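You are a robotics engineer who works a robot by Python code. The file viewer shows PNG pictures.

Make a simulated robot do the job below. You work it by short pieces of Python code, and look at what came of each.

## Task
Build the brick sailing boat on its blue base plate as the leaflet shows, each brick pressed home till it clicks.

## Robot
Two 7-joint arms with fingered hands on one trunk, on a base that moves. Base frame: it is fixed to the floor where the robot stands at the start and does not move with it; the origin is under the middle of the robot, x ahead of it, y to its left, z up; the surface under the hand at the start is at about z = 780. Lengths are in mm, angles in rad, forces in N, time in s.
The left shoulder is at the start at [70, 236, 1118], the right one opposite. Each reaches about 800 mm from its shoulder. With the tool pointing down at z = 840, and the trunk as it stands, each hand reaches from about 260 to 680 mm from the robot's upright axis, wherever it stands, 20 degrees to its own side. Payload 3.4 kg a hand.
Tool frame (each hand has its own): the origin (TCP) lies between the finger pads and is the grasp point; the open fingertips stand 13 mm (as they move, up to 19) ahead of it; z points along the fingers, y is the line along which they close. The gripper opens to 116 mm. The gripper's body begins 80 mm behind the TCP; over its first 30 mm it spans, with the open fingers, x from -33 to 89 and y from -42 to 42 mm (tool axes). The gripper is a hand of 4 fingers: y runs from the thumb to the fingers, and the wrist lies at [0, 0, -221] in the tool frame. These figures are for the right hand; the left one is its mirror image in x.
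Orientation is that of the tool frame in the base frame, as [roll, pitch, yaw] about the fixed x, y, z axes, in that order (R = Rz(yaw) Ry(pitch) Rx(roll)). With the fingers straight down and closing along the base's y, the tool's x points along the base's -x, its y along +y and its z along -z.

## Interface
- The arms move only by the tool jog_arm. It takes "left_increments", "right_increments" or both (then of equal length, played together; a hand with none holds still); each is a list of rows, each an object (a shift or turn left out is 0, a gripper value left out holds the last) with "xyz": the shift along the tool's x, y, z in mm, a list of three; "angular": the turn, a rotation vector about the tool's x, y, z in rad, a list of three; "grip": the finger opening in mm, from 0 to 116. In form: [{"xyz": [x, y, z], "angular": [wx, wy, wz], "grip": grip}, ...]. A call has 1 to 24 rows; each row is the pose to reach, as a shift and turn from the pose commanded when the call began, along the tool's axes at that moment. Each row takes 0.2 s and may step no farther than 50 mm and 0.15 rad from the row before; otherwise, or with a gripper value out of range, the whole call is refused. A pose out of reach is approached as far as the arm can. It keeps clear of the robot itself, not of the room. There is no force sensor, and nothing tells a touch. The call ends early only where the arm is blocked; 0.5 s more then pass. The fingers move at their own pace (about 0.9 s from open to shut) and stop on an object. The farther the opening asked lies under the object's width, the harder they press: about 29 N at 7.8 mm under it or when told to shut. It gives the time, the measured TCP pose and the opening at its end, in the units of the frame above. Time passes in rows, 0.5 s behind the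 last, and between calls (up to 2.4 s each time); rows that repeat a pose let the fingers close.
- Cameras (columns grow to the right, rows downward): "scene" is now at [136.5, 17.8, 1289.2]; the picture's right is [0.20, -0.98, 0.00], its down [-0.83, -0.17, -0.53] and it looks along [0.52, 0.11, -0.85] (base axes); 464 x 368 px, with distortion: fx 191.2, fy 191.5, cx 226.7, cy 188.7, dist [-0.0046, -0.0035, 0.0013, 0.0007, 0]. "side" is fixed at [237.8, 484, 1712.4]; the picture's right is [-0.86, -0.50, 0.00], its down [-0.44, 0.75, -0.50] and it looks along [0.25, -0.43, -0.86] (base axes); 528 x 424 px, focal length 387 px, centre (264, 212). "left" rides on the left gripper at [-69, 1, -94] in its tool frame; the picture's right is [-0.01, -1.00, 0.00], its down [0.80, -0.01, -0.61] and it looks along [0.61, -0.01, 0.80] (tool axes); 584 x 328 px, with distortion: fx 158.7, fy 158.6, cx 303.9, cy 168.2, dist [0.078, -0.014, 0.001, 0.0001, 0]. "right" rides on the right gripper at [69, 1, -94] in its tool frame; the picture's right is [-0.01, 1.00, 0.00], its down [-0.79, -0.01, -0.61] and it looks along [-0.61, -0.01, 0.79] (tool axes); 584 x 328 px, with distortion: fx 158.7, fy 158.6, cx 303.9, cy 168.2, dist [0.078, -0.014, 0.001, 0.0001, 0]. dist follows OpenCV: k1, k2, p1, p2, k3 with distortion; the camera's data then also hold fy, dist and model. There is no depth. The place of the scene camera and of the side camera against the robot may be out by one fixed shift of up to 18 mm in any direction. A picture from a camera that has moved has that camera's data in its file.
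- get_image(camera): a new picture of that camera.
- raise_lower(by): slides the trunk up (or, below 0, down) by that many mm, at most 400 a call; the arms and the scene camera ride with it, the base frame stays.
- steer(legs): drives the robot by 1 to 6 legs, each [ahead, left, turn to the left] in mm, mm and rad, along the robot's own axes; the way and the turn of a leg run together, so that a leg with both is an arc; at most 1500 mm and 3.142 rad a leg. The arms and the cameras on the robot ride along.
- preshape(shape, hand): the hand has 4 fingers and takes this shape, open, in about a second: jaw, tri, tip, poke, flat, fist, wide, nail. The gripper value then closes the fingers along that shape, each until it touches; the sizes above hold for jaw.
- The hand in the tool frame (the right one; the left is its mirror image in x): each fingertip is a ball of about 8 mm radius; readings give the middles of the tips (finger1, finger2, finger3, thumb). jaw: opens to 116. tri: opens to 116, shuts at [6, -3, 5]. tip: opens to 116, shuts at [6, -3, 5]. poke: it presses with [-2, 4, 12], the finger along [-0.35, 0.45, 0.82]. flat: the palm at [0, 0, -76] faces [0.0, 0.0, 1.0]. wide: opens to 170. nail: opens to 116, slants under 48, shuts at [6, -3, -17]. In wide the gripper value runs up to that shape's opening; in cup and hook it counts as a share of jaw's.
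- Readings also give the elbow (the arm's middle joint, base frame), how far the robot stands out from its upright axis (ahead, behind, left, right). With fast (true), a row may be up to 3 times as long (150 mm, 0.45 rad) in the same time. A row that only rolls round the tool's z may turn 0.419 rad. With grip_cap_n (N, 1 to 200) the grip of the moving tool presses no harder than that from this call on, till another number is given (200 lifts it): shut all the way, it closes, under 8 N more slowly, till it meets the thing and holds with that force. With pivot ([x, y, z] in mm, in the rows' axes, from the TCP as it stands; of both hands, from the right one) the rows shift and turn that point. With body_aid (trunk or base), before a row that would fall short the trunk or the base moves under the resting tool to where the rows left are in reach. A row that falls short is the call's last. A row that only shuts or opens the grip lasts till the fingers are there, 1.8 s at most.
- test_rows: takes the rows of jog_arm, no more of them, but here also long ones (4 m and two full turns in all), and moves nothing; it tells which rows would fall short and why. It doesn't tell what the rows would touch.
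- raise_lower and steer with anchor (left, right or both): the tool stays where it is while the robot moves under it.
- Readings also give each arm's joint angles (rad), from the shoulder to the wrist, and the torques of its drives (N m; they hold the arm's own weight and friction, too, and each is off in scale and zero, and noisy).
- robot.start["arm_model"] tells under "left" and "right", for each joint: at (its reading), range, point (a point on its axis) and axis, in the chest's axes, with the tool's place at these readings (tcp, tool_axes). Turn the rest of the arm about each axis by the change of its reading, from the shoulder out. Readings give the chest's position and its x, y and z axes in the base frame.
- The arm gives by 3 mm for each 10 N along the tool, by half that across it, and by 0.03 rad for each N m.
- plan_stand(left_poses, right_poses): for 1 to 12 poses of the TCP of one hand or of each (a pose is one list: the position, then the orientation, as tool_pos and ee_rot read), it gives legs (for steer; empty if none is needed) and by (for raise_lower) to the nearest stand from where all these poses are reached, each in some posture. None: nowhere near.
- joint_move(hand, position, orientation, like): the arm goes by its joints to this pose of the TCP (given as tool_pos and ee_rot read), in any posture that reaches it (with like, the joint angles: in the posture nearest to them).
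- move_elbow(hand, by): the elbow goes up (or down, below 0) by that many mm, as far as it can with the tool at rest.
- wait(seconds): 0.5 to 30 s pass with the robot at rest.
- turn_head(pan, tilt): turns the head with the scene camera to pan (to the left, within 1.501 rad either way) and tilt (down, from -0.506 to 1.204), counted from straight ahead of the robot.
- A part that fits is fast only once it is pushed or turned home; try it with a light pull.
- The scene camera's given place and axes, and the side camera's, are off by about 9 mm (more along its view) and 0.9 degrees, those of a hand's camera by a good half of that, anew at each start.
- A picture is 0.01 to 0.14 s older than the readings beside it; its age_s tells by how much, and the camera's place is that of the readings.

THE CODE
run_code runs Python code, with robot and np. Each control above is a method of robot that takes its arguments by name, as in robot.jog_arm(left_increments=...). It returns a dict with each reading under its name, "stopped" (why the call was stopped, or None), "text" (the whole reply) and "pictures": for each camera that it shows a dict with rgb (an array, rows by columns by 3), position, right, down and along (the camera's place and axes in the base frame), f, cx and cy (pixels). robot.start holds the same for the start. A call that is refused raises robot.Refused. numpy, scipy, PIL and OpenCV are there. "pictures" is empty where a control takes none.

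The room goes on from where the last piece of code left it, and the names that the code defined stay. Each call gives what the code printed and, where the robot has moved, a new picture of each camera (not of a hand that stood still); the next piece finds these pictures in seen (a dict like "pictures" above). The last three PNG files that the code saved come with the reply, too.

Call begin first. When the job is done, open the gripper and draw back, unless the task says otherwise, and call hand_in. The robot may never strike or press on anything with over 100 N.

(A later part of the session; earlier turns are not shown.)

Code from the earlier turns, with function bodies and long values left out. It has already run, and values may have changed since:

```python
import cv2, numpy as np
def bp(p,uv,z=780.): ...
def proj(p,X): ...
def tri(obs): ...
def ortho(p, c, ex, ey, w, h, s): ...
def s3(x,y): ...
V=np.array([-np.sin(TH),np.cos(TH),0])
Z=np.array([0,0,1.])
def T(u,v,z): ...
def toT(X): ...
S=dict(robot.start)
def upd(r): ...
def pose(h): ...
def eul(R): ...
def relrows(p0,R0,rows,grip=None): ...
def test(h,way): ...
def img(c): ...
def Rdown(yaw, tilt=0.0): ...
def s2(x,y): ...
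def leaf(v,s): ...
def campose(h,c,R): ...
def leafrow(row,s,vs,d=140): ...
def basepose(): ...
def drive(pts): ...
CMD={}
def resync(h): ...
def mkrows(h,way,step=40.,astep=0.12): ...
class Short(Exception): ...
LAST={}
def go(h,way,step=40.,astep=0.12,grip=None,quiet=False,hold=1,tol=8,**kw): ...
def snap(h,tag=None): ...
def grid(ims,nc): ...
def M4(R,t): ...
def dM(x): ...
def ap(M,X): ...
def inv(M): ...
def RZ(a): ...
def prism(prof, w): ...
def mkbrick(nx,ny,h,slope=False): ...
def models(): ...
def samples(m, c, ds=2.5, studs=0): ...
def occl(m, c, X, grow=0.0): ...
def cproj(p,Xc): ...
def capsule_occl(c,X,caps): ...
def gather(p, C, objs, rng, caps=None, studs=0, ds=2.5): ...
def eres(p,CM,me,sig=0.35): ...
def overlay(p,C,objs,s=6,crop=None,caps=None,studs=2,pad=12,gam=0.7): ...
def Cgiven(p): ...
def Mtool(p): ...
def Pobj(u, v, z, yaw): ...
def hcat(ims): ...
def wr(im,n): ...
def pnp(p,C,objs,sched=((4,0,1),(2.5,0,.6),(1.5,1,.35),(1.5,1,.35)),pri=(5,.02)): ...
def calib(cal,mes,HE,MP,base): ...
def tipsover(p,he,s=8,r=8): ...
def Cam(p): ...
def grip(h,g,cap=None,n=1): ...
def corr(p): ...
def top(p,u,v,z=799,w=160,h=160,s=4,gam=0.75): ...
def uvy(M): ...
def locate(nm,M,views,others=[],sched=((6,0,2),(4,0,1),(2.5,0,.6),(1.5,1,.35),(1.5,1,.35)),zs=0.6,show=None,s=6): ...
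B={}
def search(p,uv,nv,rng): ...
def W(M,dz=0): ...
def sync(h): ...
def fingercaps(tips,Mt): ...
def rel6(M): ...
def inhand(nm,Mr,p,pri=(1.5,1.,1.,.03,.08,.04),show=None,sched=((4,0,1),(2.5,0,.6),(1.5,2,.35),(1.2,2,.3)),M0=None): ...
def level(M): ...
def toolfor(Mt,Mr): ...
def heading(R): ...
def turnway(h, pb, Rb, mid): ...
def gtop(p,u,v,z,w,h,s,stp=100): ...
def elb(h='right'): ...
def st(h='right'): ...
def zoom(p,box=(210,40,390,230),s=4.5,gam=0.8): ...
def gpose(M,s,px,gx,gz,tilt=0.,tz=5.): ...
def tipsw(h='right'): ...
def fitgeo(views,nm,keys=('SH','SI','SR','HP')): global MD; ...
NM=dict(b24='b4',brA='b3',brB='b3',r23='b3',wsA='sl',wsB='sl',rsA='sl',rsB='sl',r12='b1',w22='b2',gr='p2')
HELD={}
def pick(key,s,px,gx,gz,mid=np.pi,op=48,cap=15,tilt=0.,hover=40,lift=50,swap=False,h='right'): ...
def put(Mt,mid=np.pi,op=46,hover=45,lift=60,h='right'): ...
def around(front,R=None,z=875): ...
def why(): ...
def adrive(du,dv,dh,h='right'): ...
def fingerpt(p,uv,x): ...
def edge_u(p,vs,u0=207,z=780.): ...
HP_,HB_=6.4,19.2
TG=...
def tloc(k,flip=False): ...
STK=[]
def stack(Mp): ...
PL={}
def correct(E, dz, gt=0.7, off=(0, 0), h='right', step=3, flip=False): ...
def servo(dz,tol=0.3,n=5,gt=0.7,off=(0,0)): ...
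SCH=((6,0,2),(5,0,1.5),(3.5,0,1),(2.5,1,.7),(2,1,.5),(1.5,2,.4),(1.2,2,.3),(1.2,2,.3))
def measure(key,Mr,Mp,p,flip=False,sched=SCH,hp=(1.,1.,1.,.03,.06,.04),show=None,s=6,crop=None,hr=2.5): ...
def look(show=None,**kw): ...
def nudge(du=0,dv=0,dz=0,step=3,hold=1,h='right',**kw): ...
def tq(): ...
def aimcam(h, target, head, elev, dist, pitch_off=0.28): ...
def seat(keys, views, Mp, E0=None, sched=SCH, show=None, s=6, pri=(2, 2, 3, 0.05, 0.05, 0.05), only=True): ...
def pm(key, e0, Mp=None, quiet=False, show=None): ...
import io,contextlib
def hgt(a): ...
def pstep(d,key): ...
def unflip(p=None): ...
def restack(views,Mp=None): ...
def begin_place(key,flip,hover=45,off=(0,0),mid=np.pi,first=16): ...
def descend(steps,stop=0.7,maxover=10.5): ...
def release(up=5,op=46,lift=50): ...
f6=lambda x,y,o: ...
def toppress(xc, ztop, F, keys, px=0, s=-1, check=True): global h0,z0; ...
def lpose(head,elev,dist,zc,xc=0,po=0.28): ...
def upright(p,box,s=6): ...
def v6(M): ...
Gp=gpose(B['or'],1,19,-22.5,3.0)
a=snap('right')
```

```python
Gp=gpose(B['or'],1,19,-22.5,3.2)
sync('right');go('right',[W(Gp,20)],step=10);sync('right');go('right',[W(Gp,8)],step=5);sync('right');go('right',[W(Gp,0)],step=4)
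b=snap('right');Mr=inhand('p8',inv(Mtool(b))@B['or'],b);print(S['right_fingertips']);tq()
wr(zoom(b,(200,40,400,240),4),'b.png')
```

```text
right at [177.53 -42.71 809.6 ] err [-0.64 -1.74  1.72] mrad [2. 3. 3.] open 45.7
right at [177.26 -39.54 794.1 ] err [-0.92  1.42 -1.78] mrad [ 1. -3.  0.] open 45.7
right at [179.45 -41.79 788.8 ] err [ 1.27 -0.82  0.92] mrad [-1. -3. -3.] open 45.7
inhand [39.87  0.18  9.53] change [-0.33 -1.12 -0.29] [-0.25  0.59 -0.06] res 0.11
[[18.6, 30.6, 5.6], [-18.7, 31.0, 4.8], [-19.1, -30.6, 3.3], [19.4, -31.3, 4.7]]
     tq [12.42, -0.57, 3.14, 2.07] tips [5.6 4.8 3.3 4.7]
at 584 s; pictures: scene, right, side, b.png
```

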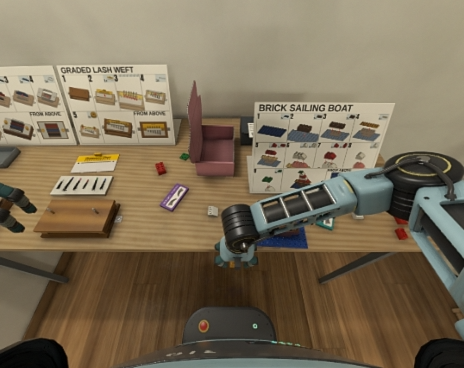

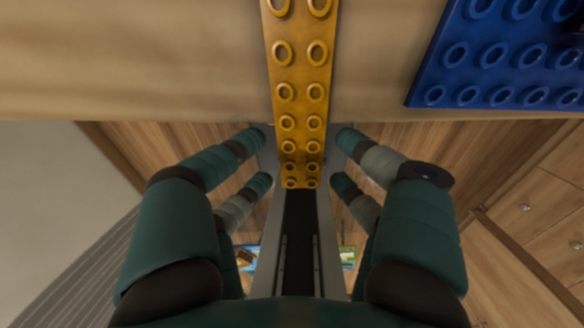

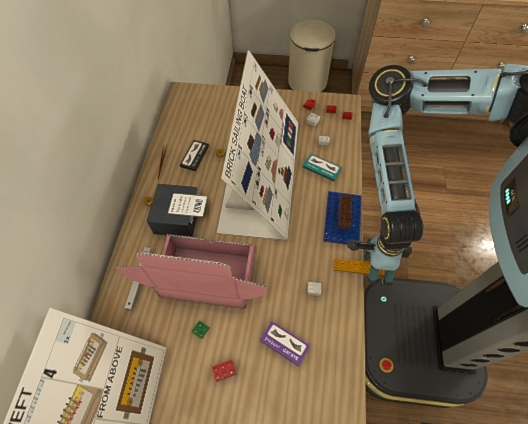

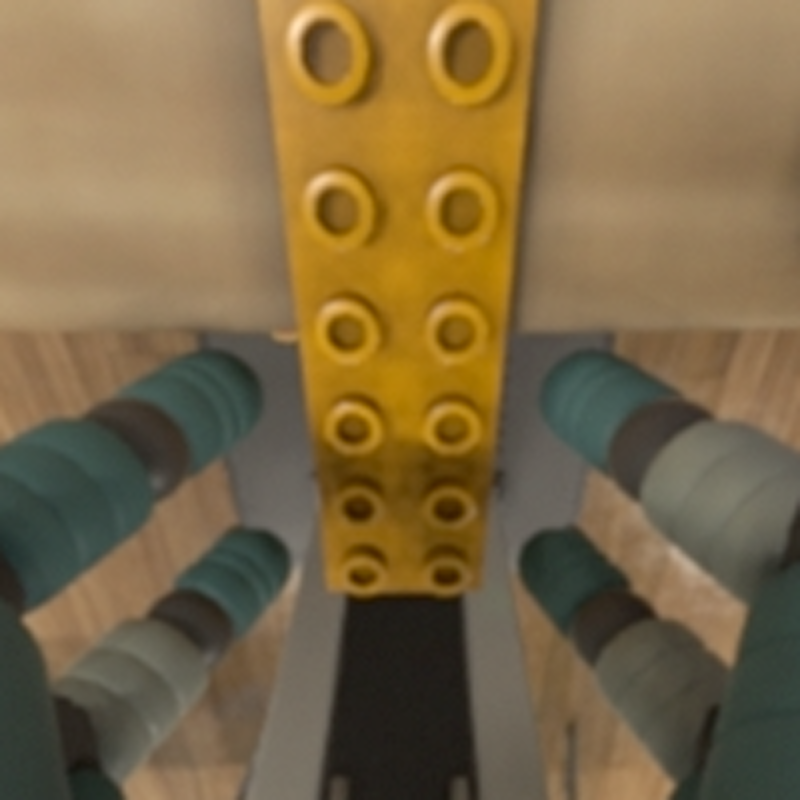

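```python
nudge(du=-0.8,dz=-1.6);print()
b=snap('right');Mr=inhand('p8',inv(Mtool(b))@B['or'],b)
if abs(Mr[2,3]-7.8)<1.0:
    grip('right',20,cap=10);upd(robot.wait(seconds=0.5))
    c=snap('right');Mr=inhand('p8',Mr,c)
    grip('right',20,cap=20);upd(robot.wait(seconds=0.5))
    nudge(dz=15,step=5);print()
    c=snap('right');Mr=inhand('p8',Mr,c);print(rel6(M4(np.diag([1,-1,-1.]),[0,0,0])@Mr),S['right_fingertips'],S['right_opening'])
    wr(zoom(c,(200,0,400,240),4),'b.png')
```

```text
cmd [177.38 -40.97 786.28] read [178.09 -39.9  787.1 ] 
inhand [40.85  1.04  8.1 ] change [-0.7  -0.02 -0.47] [-0.22  0.43 -0.05] res 0.13
grip 29.1 [[18.6, 21.2, 4.6], [-18.8, 21.3, 4.3], [-19.1, -21.7, 4.2], [19.0, -20.7, 3.9]]
inhand [41.03  0.19  6.86] change [0.16 0.84 1.25] [ 0.16 -0.33 -0.35] res 0.1
grip 29.0 [[18.6, 21.2, 4.6], [-18.8, 21.3, 4.3], [-18.4, -21.2, 3.7], [19.0, -19.6, 4.0]]
  cmd [177.38 -40.97 801.28] read [177.27 -40.53 802.6 ] 
inhand [41.09  0.6   6.35] change [ 0.07 -0.41  0.51] [ 0.36 -0.2  -0.  ] res 0.1
[41.09 -0.6  -6.35  0.2   0.19 -0.31] [[18.6, 21.2, 4.6], [-18.8, 21.3, 4.3], [-18.4, -21.2, 3.7], [19.0, -19.6, 4.0]] 28.6
at 588 s; pictures: scene, right, side, b.png
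```

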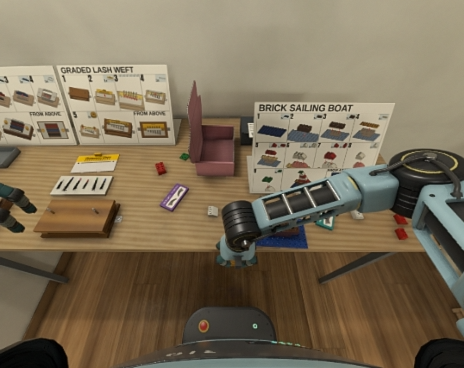

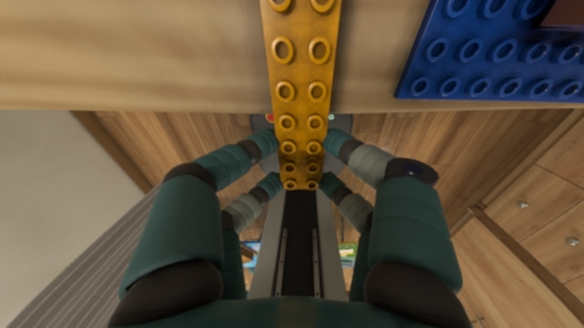

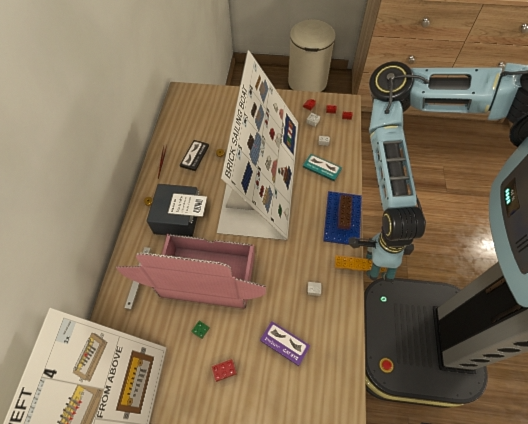

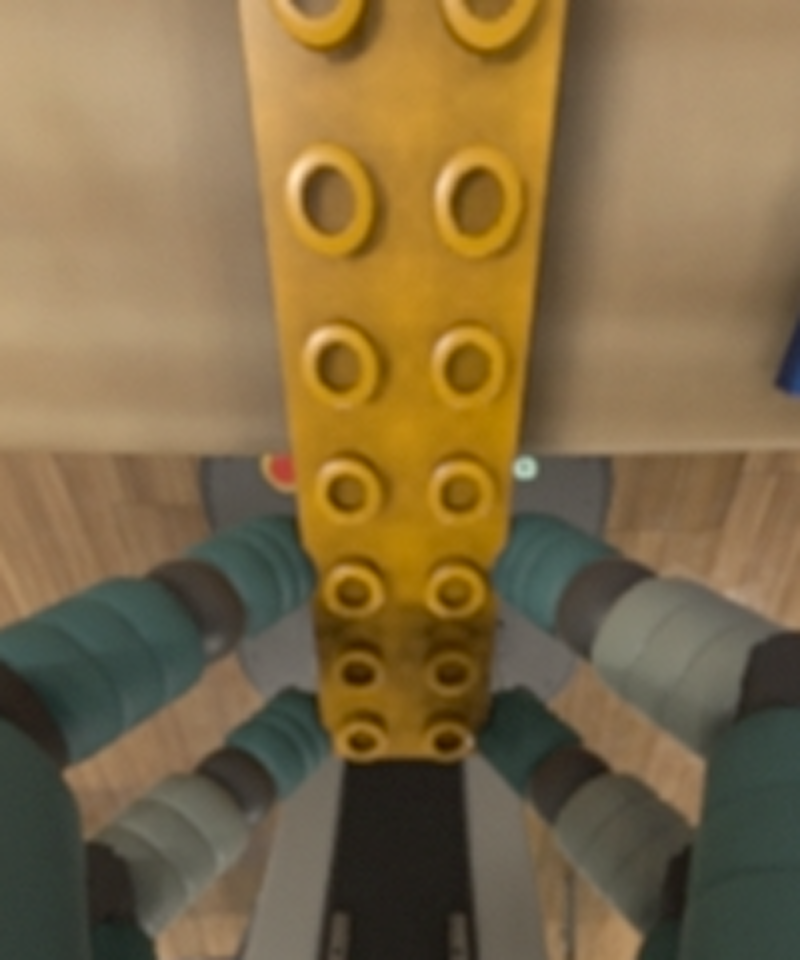

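```python
HELD['right']=('or',Mr)
nudge(dz=85,step=15);print()
Tl=toolfor(PL['Mp']@tloc('or'),Mr);print(toT(Tl[:3,3]),np.degrees(heading(Tl[:3,:3])))
go('right',[W(Tl,50)],step=20,astep=0.1)
a=snap('right');Mr=inhand('p8',Mr,a);HELD['right']=('or',Mr)
PL.update(key='or',Mr=Mr,Mr0=Mr.copy(),flip=False);look(show='c.png',s=4);st()
```

```text
cmd [177.38 -40.97 886.28] read [176.85 -41.76 887.2 ] 
[ 262.99 -141.33  831.22] 88.33903175063756
right at [ 263.11 -142.82  882.  ] err [ 0.12 -1.5   0.78] mrad [1. 4. 3.] open 29.0
inhand [41.28  0.5   6.14] change [0.18 0.11 0.21] [ 0.61 -0.37  0.12] res 0.15
E [ 0.41 -0.01 50.63  0.64  0.09  0.46] | hand [41.28  0.5   6.16] | plate [ 261.52 -183.96  780.37   -2.15] res [0.16, 0.13]
tcp [ 263.11 -142.82  882.  ] elbow [ 169.56 -432.61 1139.1 ] q [1.452, 0.749, -1.663, 2.082, -1.731, 1.459, 1.381] chest z 1169.6
at 593 s; pictures: scene, right, side, c.png
```

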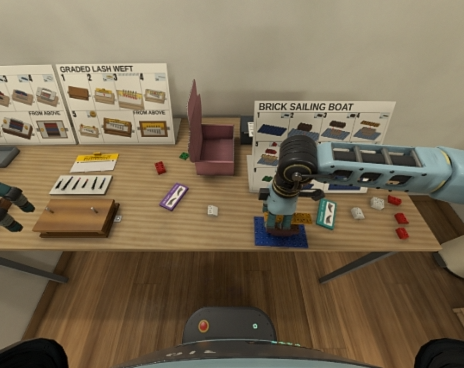

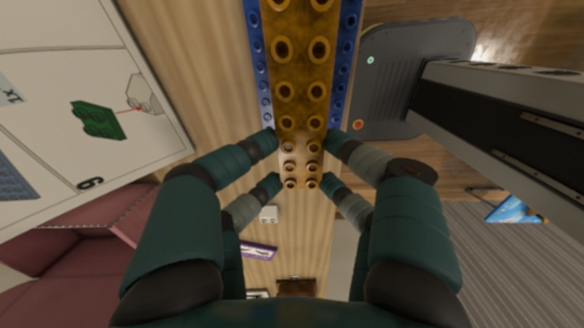

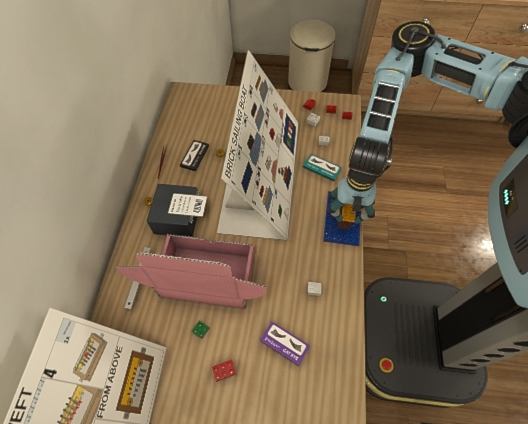

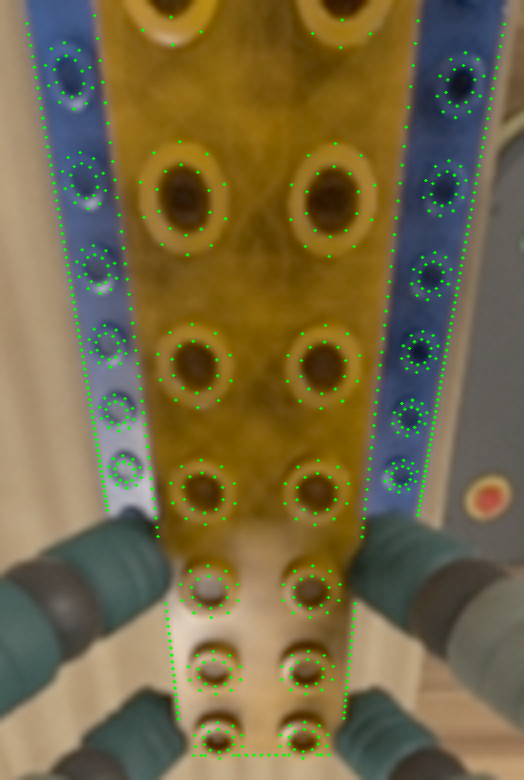

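```python
correct(PL['E'],18,step=10);look();servo(9,tol=0.4,n=3);servo(6,tol=0.3,n=4);wr(LAST['mk'](4),'c.png');tq()
```

```text
E [ 0.2  -1.03 17.9   0.2  -0.06  0.15] | hand [41.29  0.33  6.09] | plate [ 261.36 -184.65  779.54   -2.37] res [0.17, 0.13]
E [-0.5  -0.16  9.07  0.31  0.08 -0.2 ] | hand [41.25  0.3   6.23] | plate [ 260.99 -183.93  779.25   -2.49] res [0.14, 0.11]
E [-0.23 -0.11  9.64 -0.32 -0.02  0.23] | hand [41.25  0.31  6.24] | plate [ 260.99 -183.96  779.25   -2.46] res [0.13, 0.11]
E [-1.03  0.46  6.78  0.12 -0.1  -0.35] | hand [41.25  0.3   6.25] | plate [ 261.55 -183.36  780.04   -2.45] res [0.15, 0.11]
E [ 0.71 -0.23  6.02 -0.   -0.14  0.21] | hand [41.25  0.31  6.28] | plate [ 261.74 -183.28  780.27   -2.37] res [0.13, 0.11]
E [ 0.19 -0.02  5.94 -0.06  0.21  0.18] | hand [41.25  0.31  6.26] | plate [ 261.54 -183.29  780.36   -2.45] res [0.14, 0.1]
     tq [13.09, -0.17, 3.61, 1.75] tips [4.6 4.3 3.7 4. ]
at 598 s; pictures: scene, right, side, c.png
```

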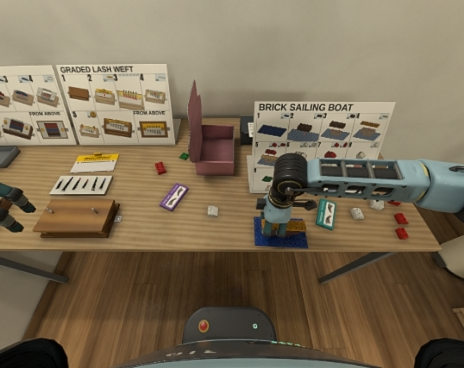

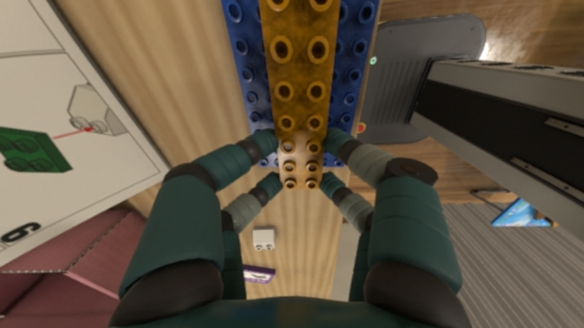

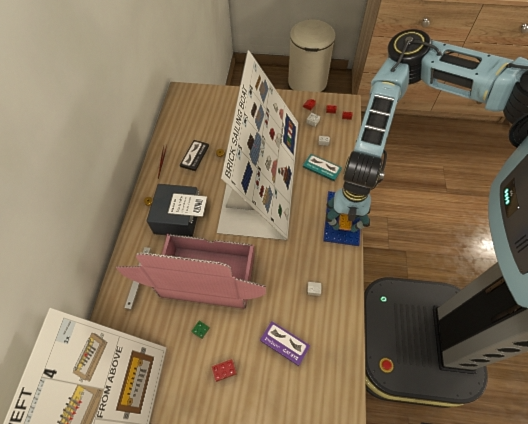

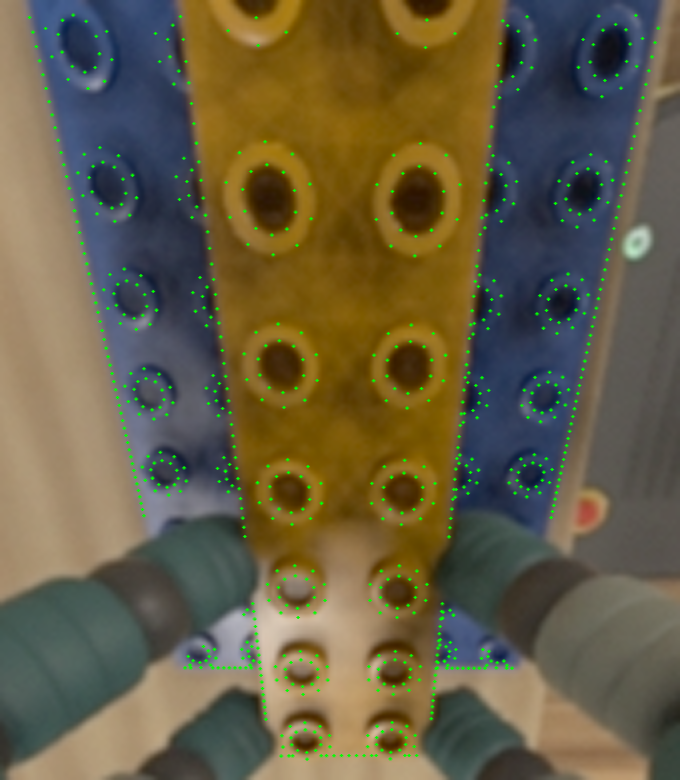

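```python
e=descend([-1.5,-1.5,-1.5],stop=2.9,maxover=3);wr(LAST['mk'](4),'c.png')
```

```text
cmd [ 264.49 -141.85  833.75] read [ 262.94 -143.73  836.  ] E [ 0.16 -0.29  4.53 -0.1   0.25  0.24] | hand [41.24  0.31  6.27] | plate [ 261.24 -184.77  780.28   -2.5 ] res [0.13, 0.1]
     over 0.1 F 0     tq [13.26, 0.19, 3.45, 1.5] tips [4.6 4.3 3.7 4. ]
  cmd [ 264.49 -141.85  832.25] read [ 262.28 -142.47  835.1 ] E [-0.    0.05  3.8   0.07 -0.01  0.07] | hand [41.26  0.24  5.96] | plate [ 260.32 -183.72  780.41   -2.29] res [0.14, 0.11]
     over 0.6 F 2     tq [13.47, -0.23, 3.02, 1.45] tips [4.6 4.3 3.7 4. ]
  cmd [ 264.49 -141.85  830.75] read [ 263.91 -143.49  833.8 ] E [-0.08  1.12  0.61  0.08 -0.4   0.12] | hand [41.28  0.31  5.43] | plate [ 260.78 -184.95  782.92   -2.4 ] res [0.13, 0.43, 0.11, 0.14]
     over -1.7 F -6     tq [11.84, -0.5, 2.65, 0.32] tips [4.6 4.3 3.7 4. ]
at 600 s; pictures: scene, right, side, c.png
```

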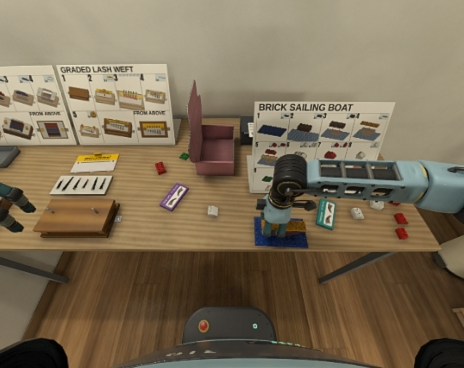

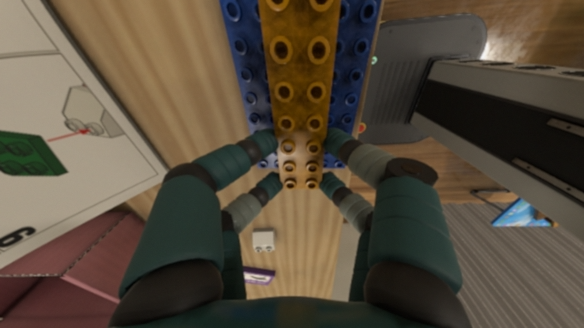

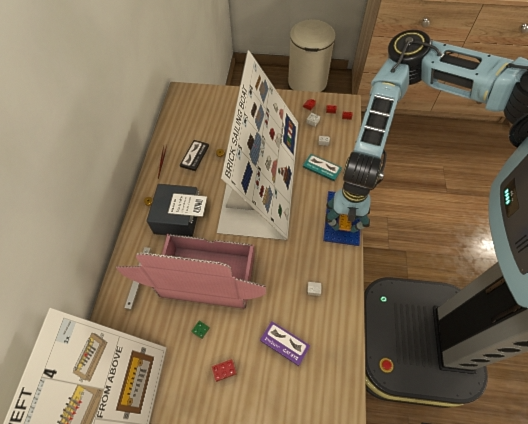

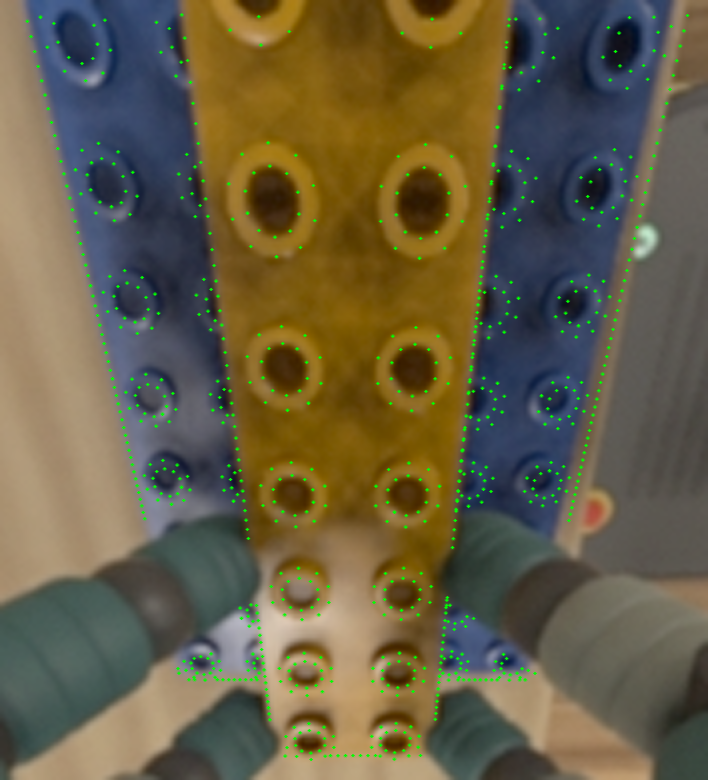

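```python
PL['Mp']=Pobj(261.3,-184.2,780.2,np.radians(-2.4))
for i in range(2):
    look(sched=SCH[2:],show='c.png',s=4)
print(S['right_fingertips'],S['right_opening'])
```

```text
E [-0.07  0.08  3.47  0.07 -0.43  0.14] | hand [41.27  0.31  5.45] | plate [ 261.83 -184.96  780.04   -2.43] res [0.15, 0.12]
E [-0.06  0.04  3.5   0.08 -0.4   0.17] | hand [41.27  0.31  5.44] | plate [ 261.85 -184.95  780.03   -2.45] res [0.14, 0.12]
[[18.6, 21.2, 4.6], [-18.8, 21.3, 4.3], [-18.4, -21.2, 3.7], [19.0, -19.6, 4.0]] 28.8
at 600 s; pictures: c.png
```

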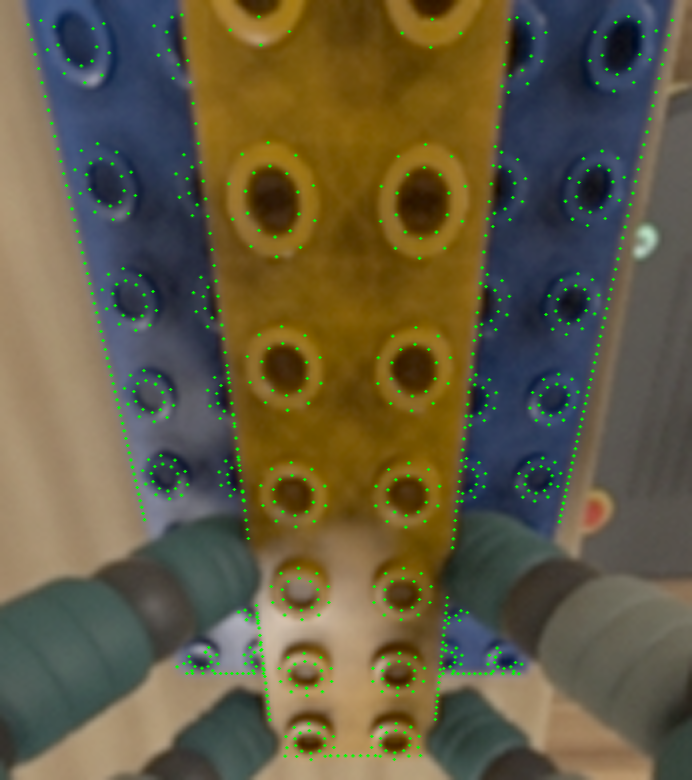

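```python
grip('right',32);grip('right',46);a=snap('right');nudge(dz=14,step=5);print();b=snap('right');HELD.pop('right',None)
STK.append('or')
E=seat(['or'],[a,b],PL['Mp'],E0=[0,0,3,0,0,0],sched=SCH[2:],show='c.png',s=3)
```

```text
grip 32.0 [[18.3, 24.4, 3.6], [-19.2, 23.4, 3.8], [-19.2, -23.0, 4.1], [18.1, -21.2, 3.4]]
grip 47.5 [[18.7, 31.0, 4.0], [-18.5, 31.2, 4.4], [-18.4, -32.0, 3.8], [19.6, -31.0, 4.1]]
  cmd [ 264.49 -141.85  844.75] read [ 263.78 -142.78  845.8 ] 
seat or [ 0.13  0.07  3.49  0.09 -0.7   0.13]
  res [[0.14, 0.13], [0.14, 0.13]]
  plate [ 261.05 -184.11  780.3    -2.4 ]
at 602 s; pictures: scene, right, side, c.png
```

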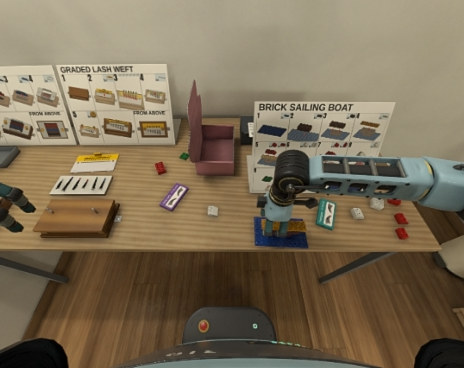

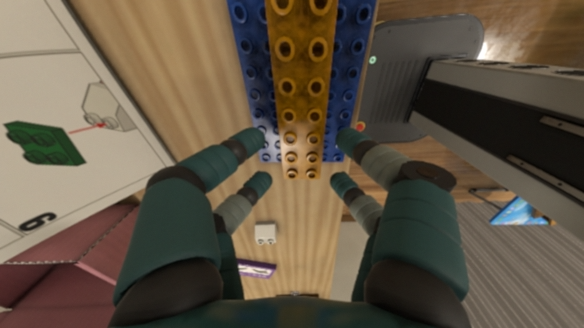

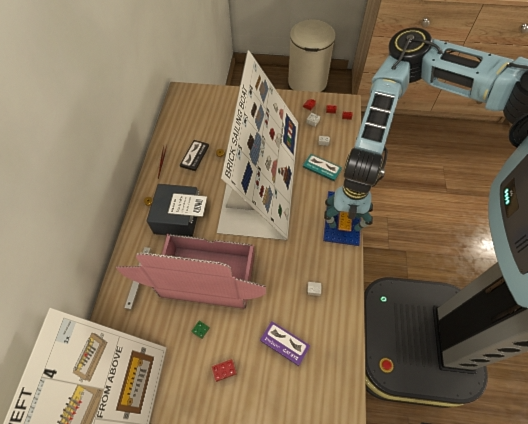

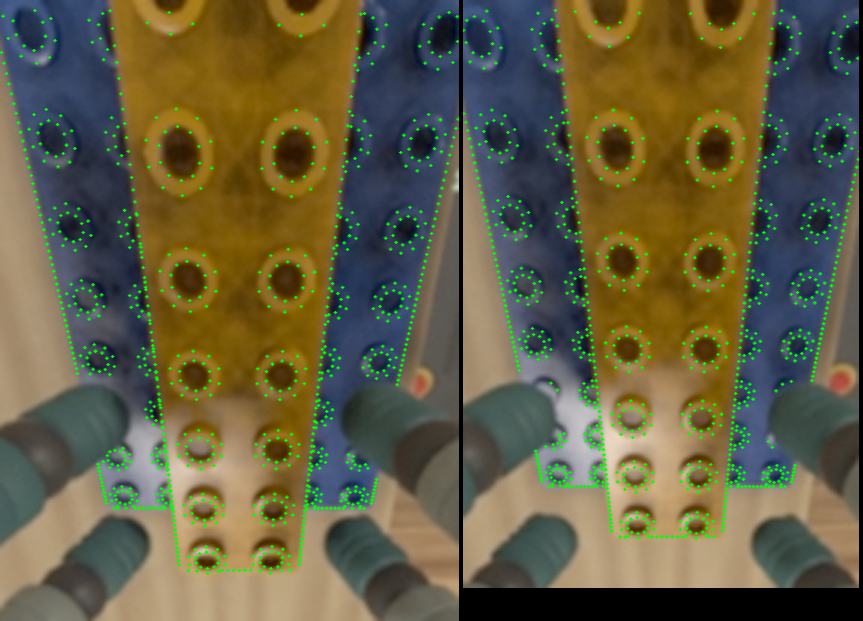

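```python
PL['Mp']=LAST['Mp'].copy();PL['Mp'][2,3]=780
PR={}
def pmeas(show=None):
    a=snap('right');PR['pic']=a
    with contextlib.redirect_stdout(io.StringIO()):
        x=seat([PR['key']],[a],PL['Mp'],E0=PR['E'],sched=SCH[2:],show=show,s=4)
    PR['E']=x[0];Mp=LAST['Mp'];h=(inv(Mp)@Mtool(a))[:3,3]
    PL['Mp']=Mp.copy();PL['Mp'][2,3]=780
    return h,rel6(dM(x[0]))
def pstart(key,xc,ztop,E0,px=0,s=1,gap=6.5,yc=0):
    PR.update(key=key,E=np.array(E0,float))
    if S['right_opening']>3: grip('right',0,cap=30);upd(robot.wait(seconds=0.5))
    Gp=gpose(PL['Mp']@M4(np.eye(3),[0,yc,0]),s,px,xc,ztop+4.1+9.3,tz=4.6);want=(inv(PL['Mp'])@Gp)[:3,3]+[0,0,gap]
    go('right',[W(Gp,gap+4)],step=12,quiet=True)
    for i in range(4):
        h,e=pmeas();d=want-h
        if i and np.hypot(d[0],d[1])<0.7: break
        go('right',[(CMD['right'][0]+PL['Mp'][:3,:3]@d,None)],step=4,quiet=True)
    PR['h0']=h;PR['z0']=CMD['right'][0][2];PR['over']=0;print('start',h,'want',want,'E',e);tq()
def ppush(steps,stop=0.5,Fmax=70):
    for d in steps:
        if (PR['over']+d)/0.3>Fmax+8: print('limit');break
        nudge(dz=-d,step=1.7);h,e=pmeas();PR['over']=h[2]-PR['h0'][2]+PR['z0']-CMD['right'][0][2]
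        print('\n    h',h,'E',e,'F',round(PR['over']/0.3),end='');tq()
        if e[2]<stop: break
def pend(up=25):
    nudge(dz=max(PR['over'],0)+4,step=3);print();nudge(dz=up,step=12);print()
nudge(dz=10,step=10);print()
go('right',[(CMD['right'][0]-41*V,None)],step=20)
pstart('or',0,51.2,E[0],gap=7)
ppush([3,3,3]);pmeas('c.png');
```

```text
cmd [ 264.49 -141.85  854.75] read [ 264.45 -143.51  854.9 ] 
right at [ 261.92 -184.42  857.1 ] err [-2.57 -1.58  2.35] mrad [ 1. -1.  0.] open 45.9
grip 0.0 [[19.3, 4.8, 3.6], [-18.8, 7.7, 3.7], [-18.9, -2.2, 3.4], [18.0, -3.2, 4.1]]
start [ 0.29  0.54 75.38] want [ 0.   0.  76.2] E [ 0.26  0.11  3.92  0.76 -0.06  0.07]
     tq [12.33, -0.29, 3.39, 1.56] tips [3.6 3.7 2.8 2.8]
  cmd [ 263.25 -183.68  851.16] read [ 263.04 -184.36  852.  ] 
    h [ 0.63  1.29 72.86] E [ 0.21  0.15  3.84  0.27 -0.41 -0.02] F 2     tq [12.45, -0.31, 3.57, 1.36] tips [3.6 3.7 2.8 2.8]
  cmd [ 263.25 -183.68  848.16] read [ 261.87 -184.29  852.3 ] 
    h [ 0.23  0.92 72.03] E [0.27 0.13 3.75 1.24 0.29 0.06] F 9     tq [10.51, 0.39, 2.36, 1.32] tips [3.6 3.7 2.8 2.8]
  cmd [ 263.25 -183.68  845.16] read [ 261.83 -183.62  851.9 ] 
    h [ 0.43  0.47 71.39] E [0.14 0.21 3.38 2.21 0.59 0.08] F 17     tq [8.51, -0.33, 0.94, 0.26] tips [3.6 3.7 2.7 2.8]
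at 611 s; pictures: scene, right, side, c.png
```

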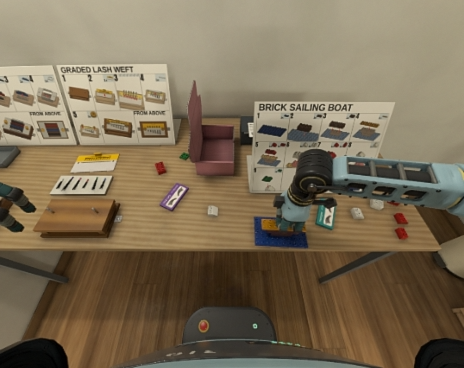

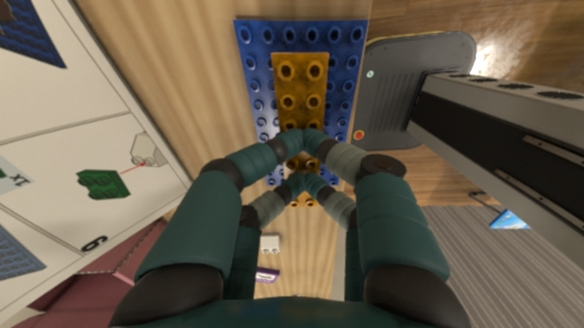

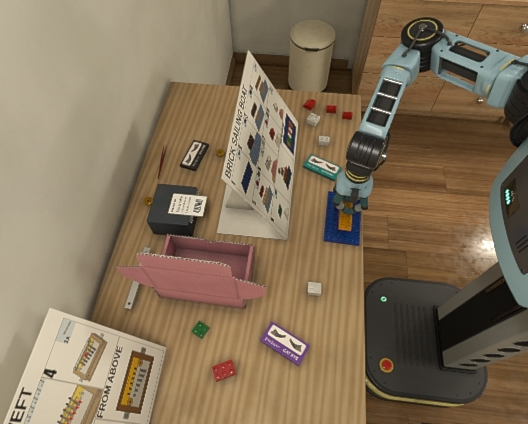

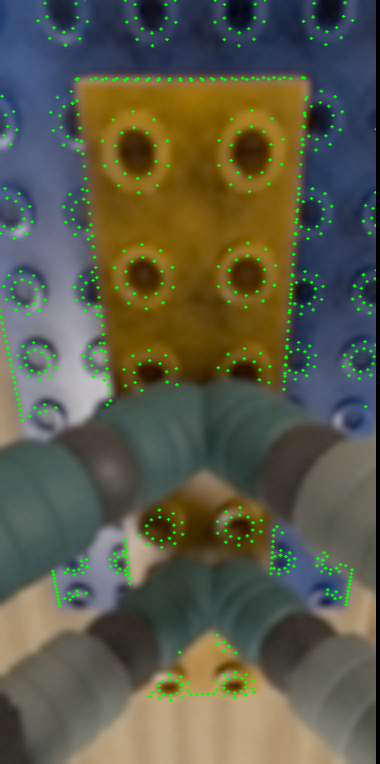

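```python
ppush([3,3,3],Fmax=50);pmeas('c.png');
```

```text
cmd [ 263.25 -183.68  842.16] read [ 261.21 -184.55  850.4 ] 
    h [ 0.35 -0.17 70.15] E [0.15 0.18 2.8  5.32 0.89 0.06] F 23     tq [7.21, -0.04, 0.17, -0.39] tips [3.6 3.2 2.7 2.8]
  cmd [ 263.25 -183.68  839.16] read [ 262.09 -184.28  848.9 ] 
    h [ 0.3  -0.51 69.36] E [ 0.16  0.39  2.43  7.32  0.7  -0.04] F 30     tq [6.33, -0.31, -1.13, -1.1] tips [3.6 3.2 2.7 2.9]
  cmd [ 263.25 -183.68  836.16] read [ 261.91 -184.2   848.5 ] 
    h [ 0.16 -0.77 68.95] E [ 0.09  0.3   2.06  7.53  0.39 -0.03] F 39     tq [3.5, -0.64, -2.26, -1.0] tips [3.6 3.2 2.7 2.9]
at 613 s; pictures: scene, side, c.png
```

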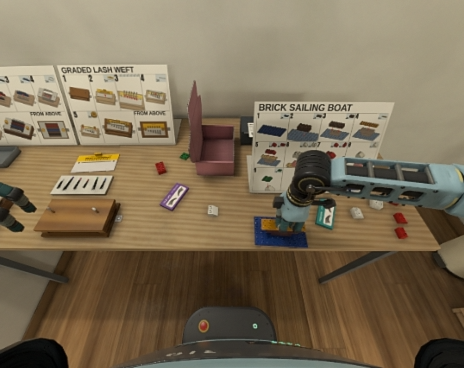

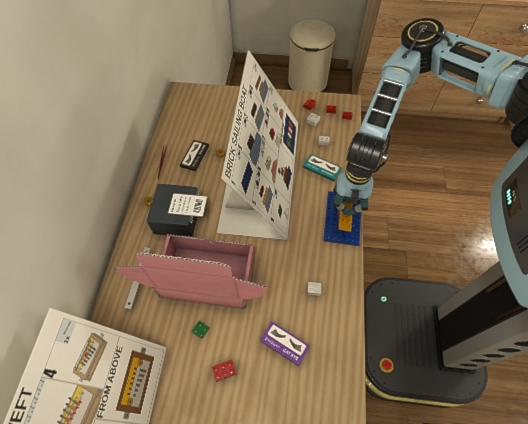

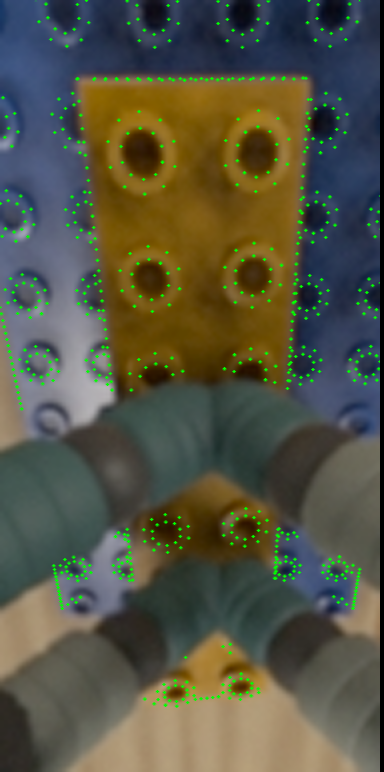

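```python
nudge(dz=PR['over']+5,step=3);print();h,e=pmeas('c.png');print(h,e)
pstart('or',0,51.2,PR['E'],gap=7,yc=5.5)
ppush([3,3,3,3,3],Fmax=45);pmeas('d.png');
```

```text
cmd [ 263.25 -183.68  852.72] read [ 262.8  -183.38  853.9 ] 
[ 0.86 -0.53 73.5 ] [0.25 0.14 2.19 7.53 0.47 0.19]
start [-0.31  5.97 76.55] want [ 0.   5.5 76.2] E [0.16 0.27 2.12 7.09 0.31 0.13]
     tq [13.4, 0.64, 3.48, 1.77] tips [3.6 3.4 2.7 3. ]
  cmd [ 269.62 -182.8   852.5 ] read [ 270.27 -183.98  853.5 ] 
    h [-0.22  6.68 73.63] E [0.18 0.2  2.04 6.86 0.19 0.21] F 0     tq [12.7, 0.29, 3.58, 1.69] tips [3.6 3.4 2.7 3. ]
  cmd [ 269.62 -182.8   849.5 ] read [ 268.83 -185.32  850.7 ] 
    h [ 0.02  6.16 70.91] E [0.3  0.16 2.   7.18 0.26 0.18] F 1     tq [11.41, -0.65, 2.95, 1.17] tips [3.6 3.4 2.7 3. ]
  cmd [ 269.62 -182.8   846.5 ] read [ 268.86 -183.48  850.2 ] 
    h [-0.26  6.28 70.62] E [0.19 0.24 2.04 7.26 0.16 0.11] F 10     tq [9.43, 0.18, 1.63, 1.32] tips [3.6 3.4 3.1 3. ]
  cmd [ 269.62 -182.8   843.5 ] read [ 269.12 -183.37  849.8 ] 
    h [-0.28  6.56 70.26] E [0.28 0.35 2.01 7.06 0.28 0.07] F 19     tq [6.55, -0.07, -0.02, 0.54] tips [3.6 4.3 3.1 2.8]
  cmd [ 269.62 -182.8   840.5 ] read [ 270.62 -183.69  847.5 ] 
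    h [-0.38  7.86 67.61] E [ 0.21  0.1   1.17  0.92  0.65 -0.02] F 20     tq [5.03, -1.24, -0.87, 1.92] tips [3.6 4.3 3.1 2.8]
at 620 s; pictures: scene, right, side, c.png, d.png
```

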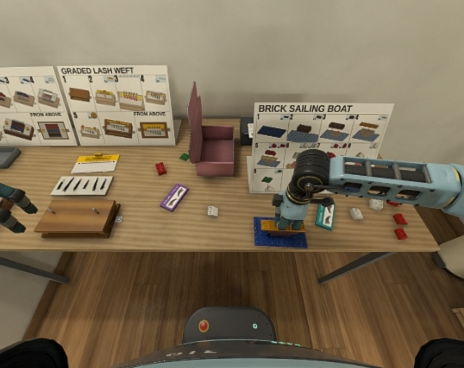

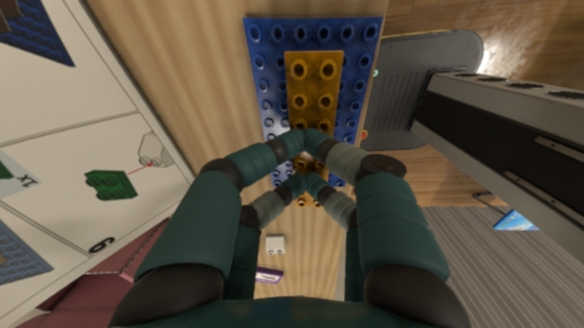

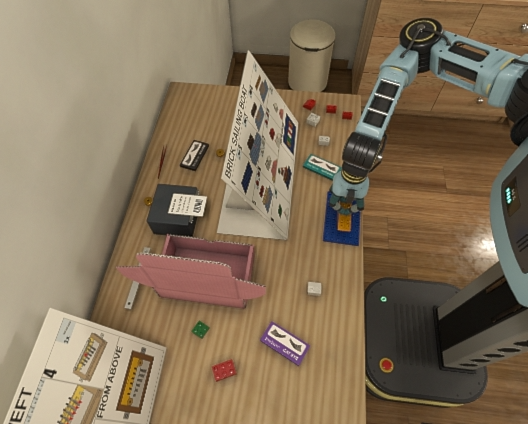

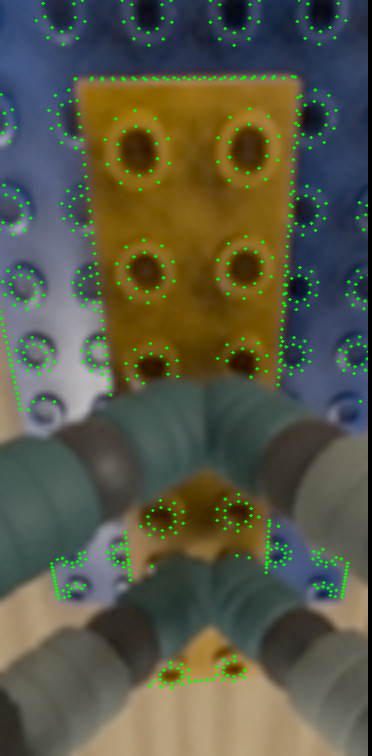

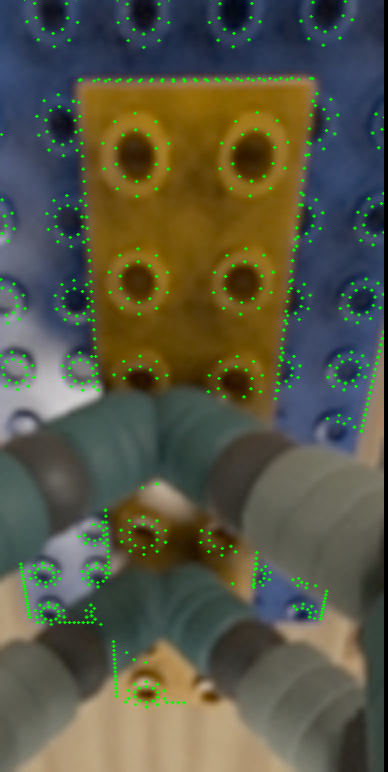

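```python
nudge(dz=PR['over']+5,step=3);print();h,e=pmeas();print(h,e)
pstart('or',0,51.2,PR['E'],gap=4,yc=2.3)
ppush([5,4,3,3,3,3],Fmax=60,stop=0.25);pmeas('d.png');
```

```text
cmd [ 269.62 -182.8   851.56] read [ 267.75 -183.77  853.1 ] 
[-0.39  7.39 73.28] [ 0.05  0.24  1.09 -1.23  0.74 -0.22]
start [ 0.37  2.21 72.8 ] want [ 0.   2.3 73.2] E [ 0.12  0.08  0.78 -1.09  0.12 -0.  ]
     tq [12.15, -0.09, 3.57, 1.21] tips [3.6 4.3 3.1 3.5]
  cmd [ 264.48 -182.66  846.58] read [ 263.93 -184.3   849.1 ] 
    h [ 0.4   2.05 69.28] E [ 0.27 -0.02  0.93 -1.12  0.23  0.16] F 5     tq [11.92, 0.35, 2.47, 1.43] tips [3.6 4.3 3.1 3.5]
  cmd [ 264.48 -182.66  842.58] read [ 263.84 -184.26  848.9 ] 
    h [ 0.51  1.88 69.02] E [ 0.29 -0.08  0.88 -0.89  0.18  0.2 ] F 17     tq [8.24, 0.01, 0.86, -0.47] tips [3.6 3.6 3.1 3.5]
  cmd [ 264.48 -182.66  839.58] read [ 263.66 -183.42  847.2 ] 
    h [ 0.48  1.42 68.24] E [0.25 0.02 0.58 0.91 0.54 0.15] F 25     tq [6.06, -0.04, -0.3, -1.13] tips [3.6 3.6 3.1 3.5]
  cmd [ 264.48 -182.66  836.58] read [ 262.16 -183.87  848.6 ] 
    h [ 0.48  0.87 67.82] E [0.21 0.02 0.37 1.12 0.49 0.18] F 33     tq [3.36, -0.97, -1.43, -1.25] tips [2.8 2.8 3.  3.5]
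  cmd [ 264.48 -182.66  833.58] read [ 262.07 -183.83  848.5 ] 
    h [ 0.38  0.7  67.64] E [0.23 0.01 0.32 1.19 0.51 0.2 ] F 43     tq [1.61, -0.84, -2.91, -2.31] tips [2.  2.8 3.  3.5]
  cmd [ 264.48 -182.66  830.58] read [ 261.98 -183.79  848.3 ] 
    h [ 0.28  0.71 67.45] E [0.22 0.14 0.2  1.06 0.42 0.14] F 52     tq [-0.58, -0.94, -4.87, -2.18] tips [2.  2.8 3.  2.6]
at 628 s; pictures: scene, right, left, side, d.png
```

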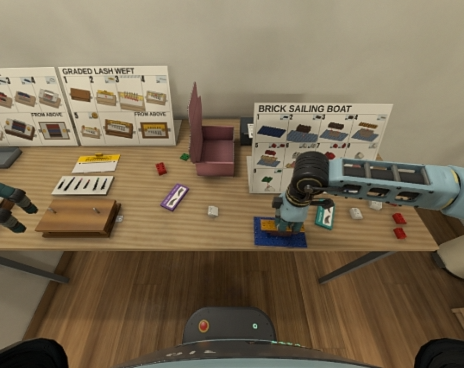

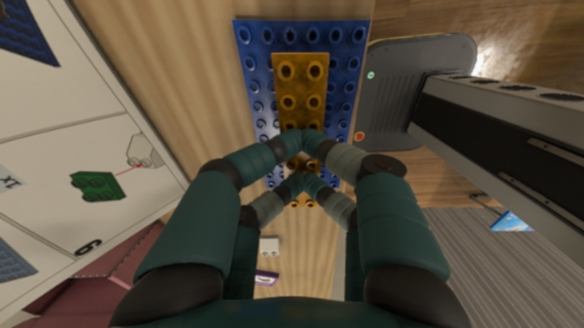

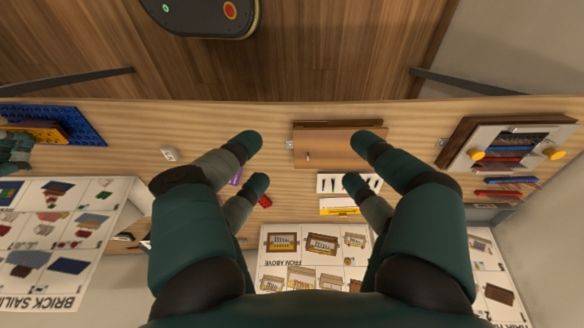

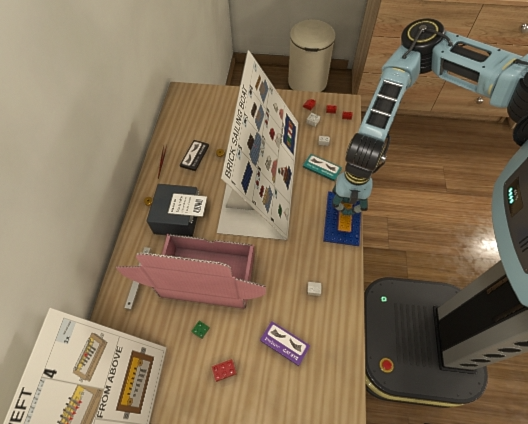

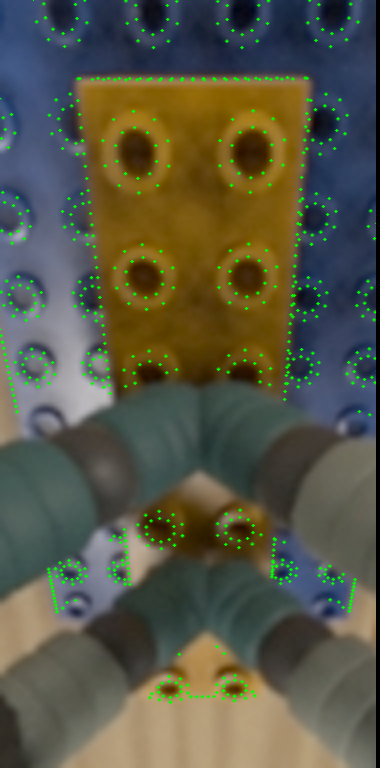

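```python
ppush([3],Fmax=62,stop=-1);pend(25);grip('right',46)
a=snap('right');go('right',[(CMD['right'][0]+45*V+5*Z,None)],step=20);b=snap('right')
E=seat(['or'],[a,b],PL['Mp'],sched=SCH[2:],show='c.png',s=3)
```

```text
cmd [ 264.48 -182.66  827.58] read [ 261.79 -183.71  848.1 ] 
    h [ 0.28  0.45 67.41] E [0.22 0.11 0.25 1.19 0.54 0.12] F 62     tq [-4.3, -0.82, -6.72, -1.98] tips [2.  2.8 3.  2.6]
  cmd [ 264.48 -182.66  850.19] read [ 263.45 -183.66  852.7 ] 
  cmd [ 264.48 -182.66  875.19] read [ 264.6  -184.26  876.4 ] 
grip 45.0 [[19.6, 30.8, 4.3], [-18.7, 30.0, 4.6], [-19.3, -30.7, 5.3], [19.0, -31.3, 6.1]]
right at [ 263.52 -138.32  882.5 ] err [-0.96 -0.67  2.31] mrad [-1.  2. -5.] open 45.1
seat or [ 0.03  0.1  -0.32  0.88  0.36  0.12]
  res [[0.16, 0.15], [0.15, 0.13]]
  plate [ 261.27 -182.84  780.63   -2.17]
at 634 s; pictures: scene, right, left, side, c.png
```

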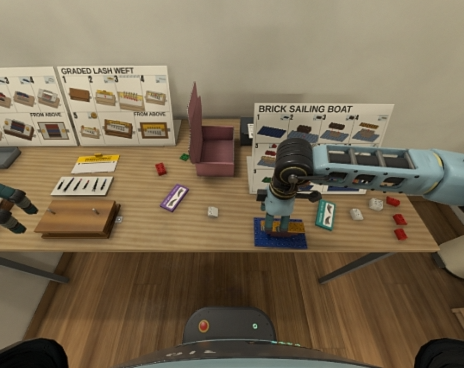

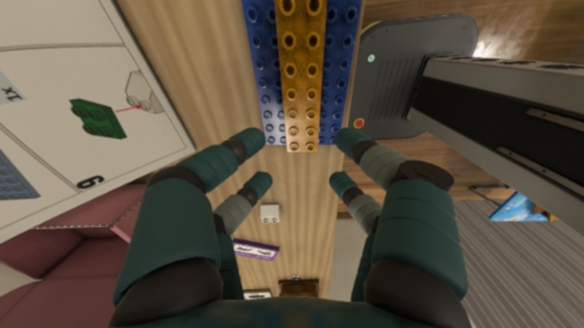

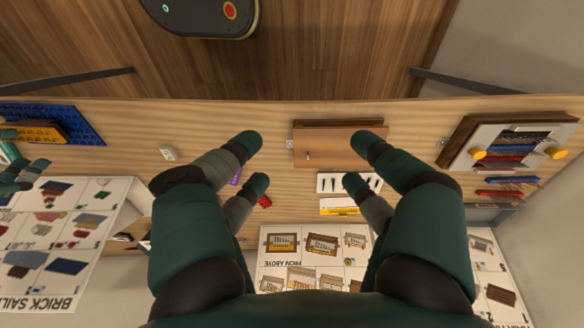

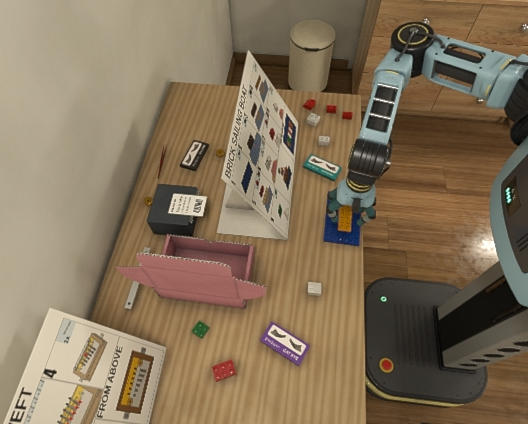

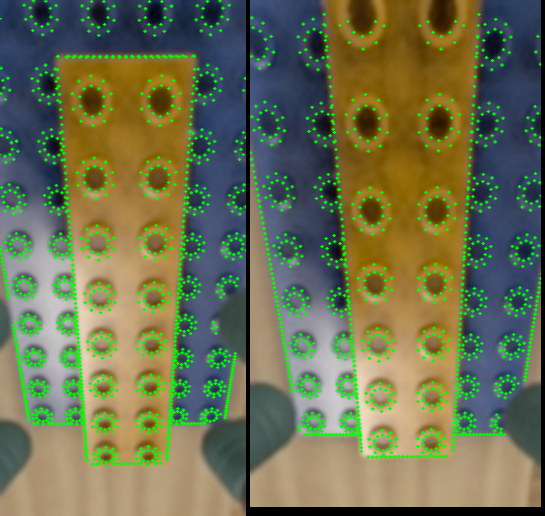

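```python
PL['Mp']=LAST['Mp'].copy();PL['Mp'][2,3]=780
nudge(dz=50,step=25);print()
go('right',[(T(250,-400,940),Rdown(np.pi))])
resync('left');LPARK=CMD['left']
w=lpose(-0.8,0.3,170,40)
wayL=[(T(270,60,950),Rdown(np.pi-0.5,-0.2)),(T(260,-110,930),w[1]),w]
print(toT(w[0]));print(test('left',wayL)[:400])
```

```text
cmd [ 264.48 -137.66  930.19] read [ 262.77 -139.31  934.1 ] 
right at [ 247.05 -399.57  941.3 ] err [-2.95  0.43  1.3 ] mrad [ 1.  4. -4.] open 45.4
[ 229.96 -149.17  876.44]
every row is in reach
left fingertips at the last pose, as now bent (base frame): [[251.0, -79.0, 858.0], [270.0, -87.0, 890.0], [299.0, -17.0, 890.0], [279.0, -8.0, 859.0]]
at 639 s; pictures: scene, right, side
```

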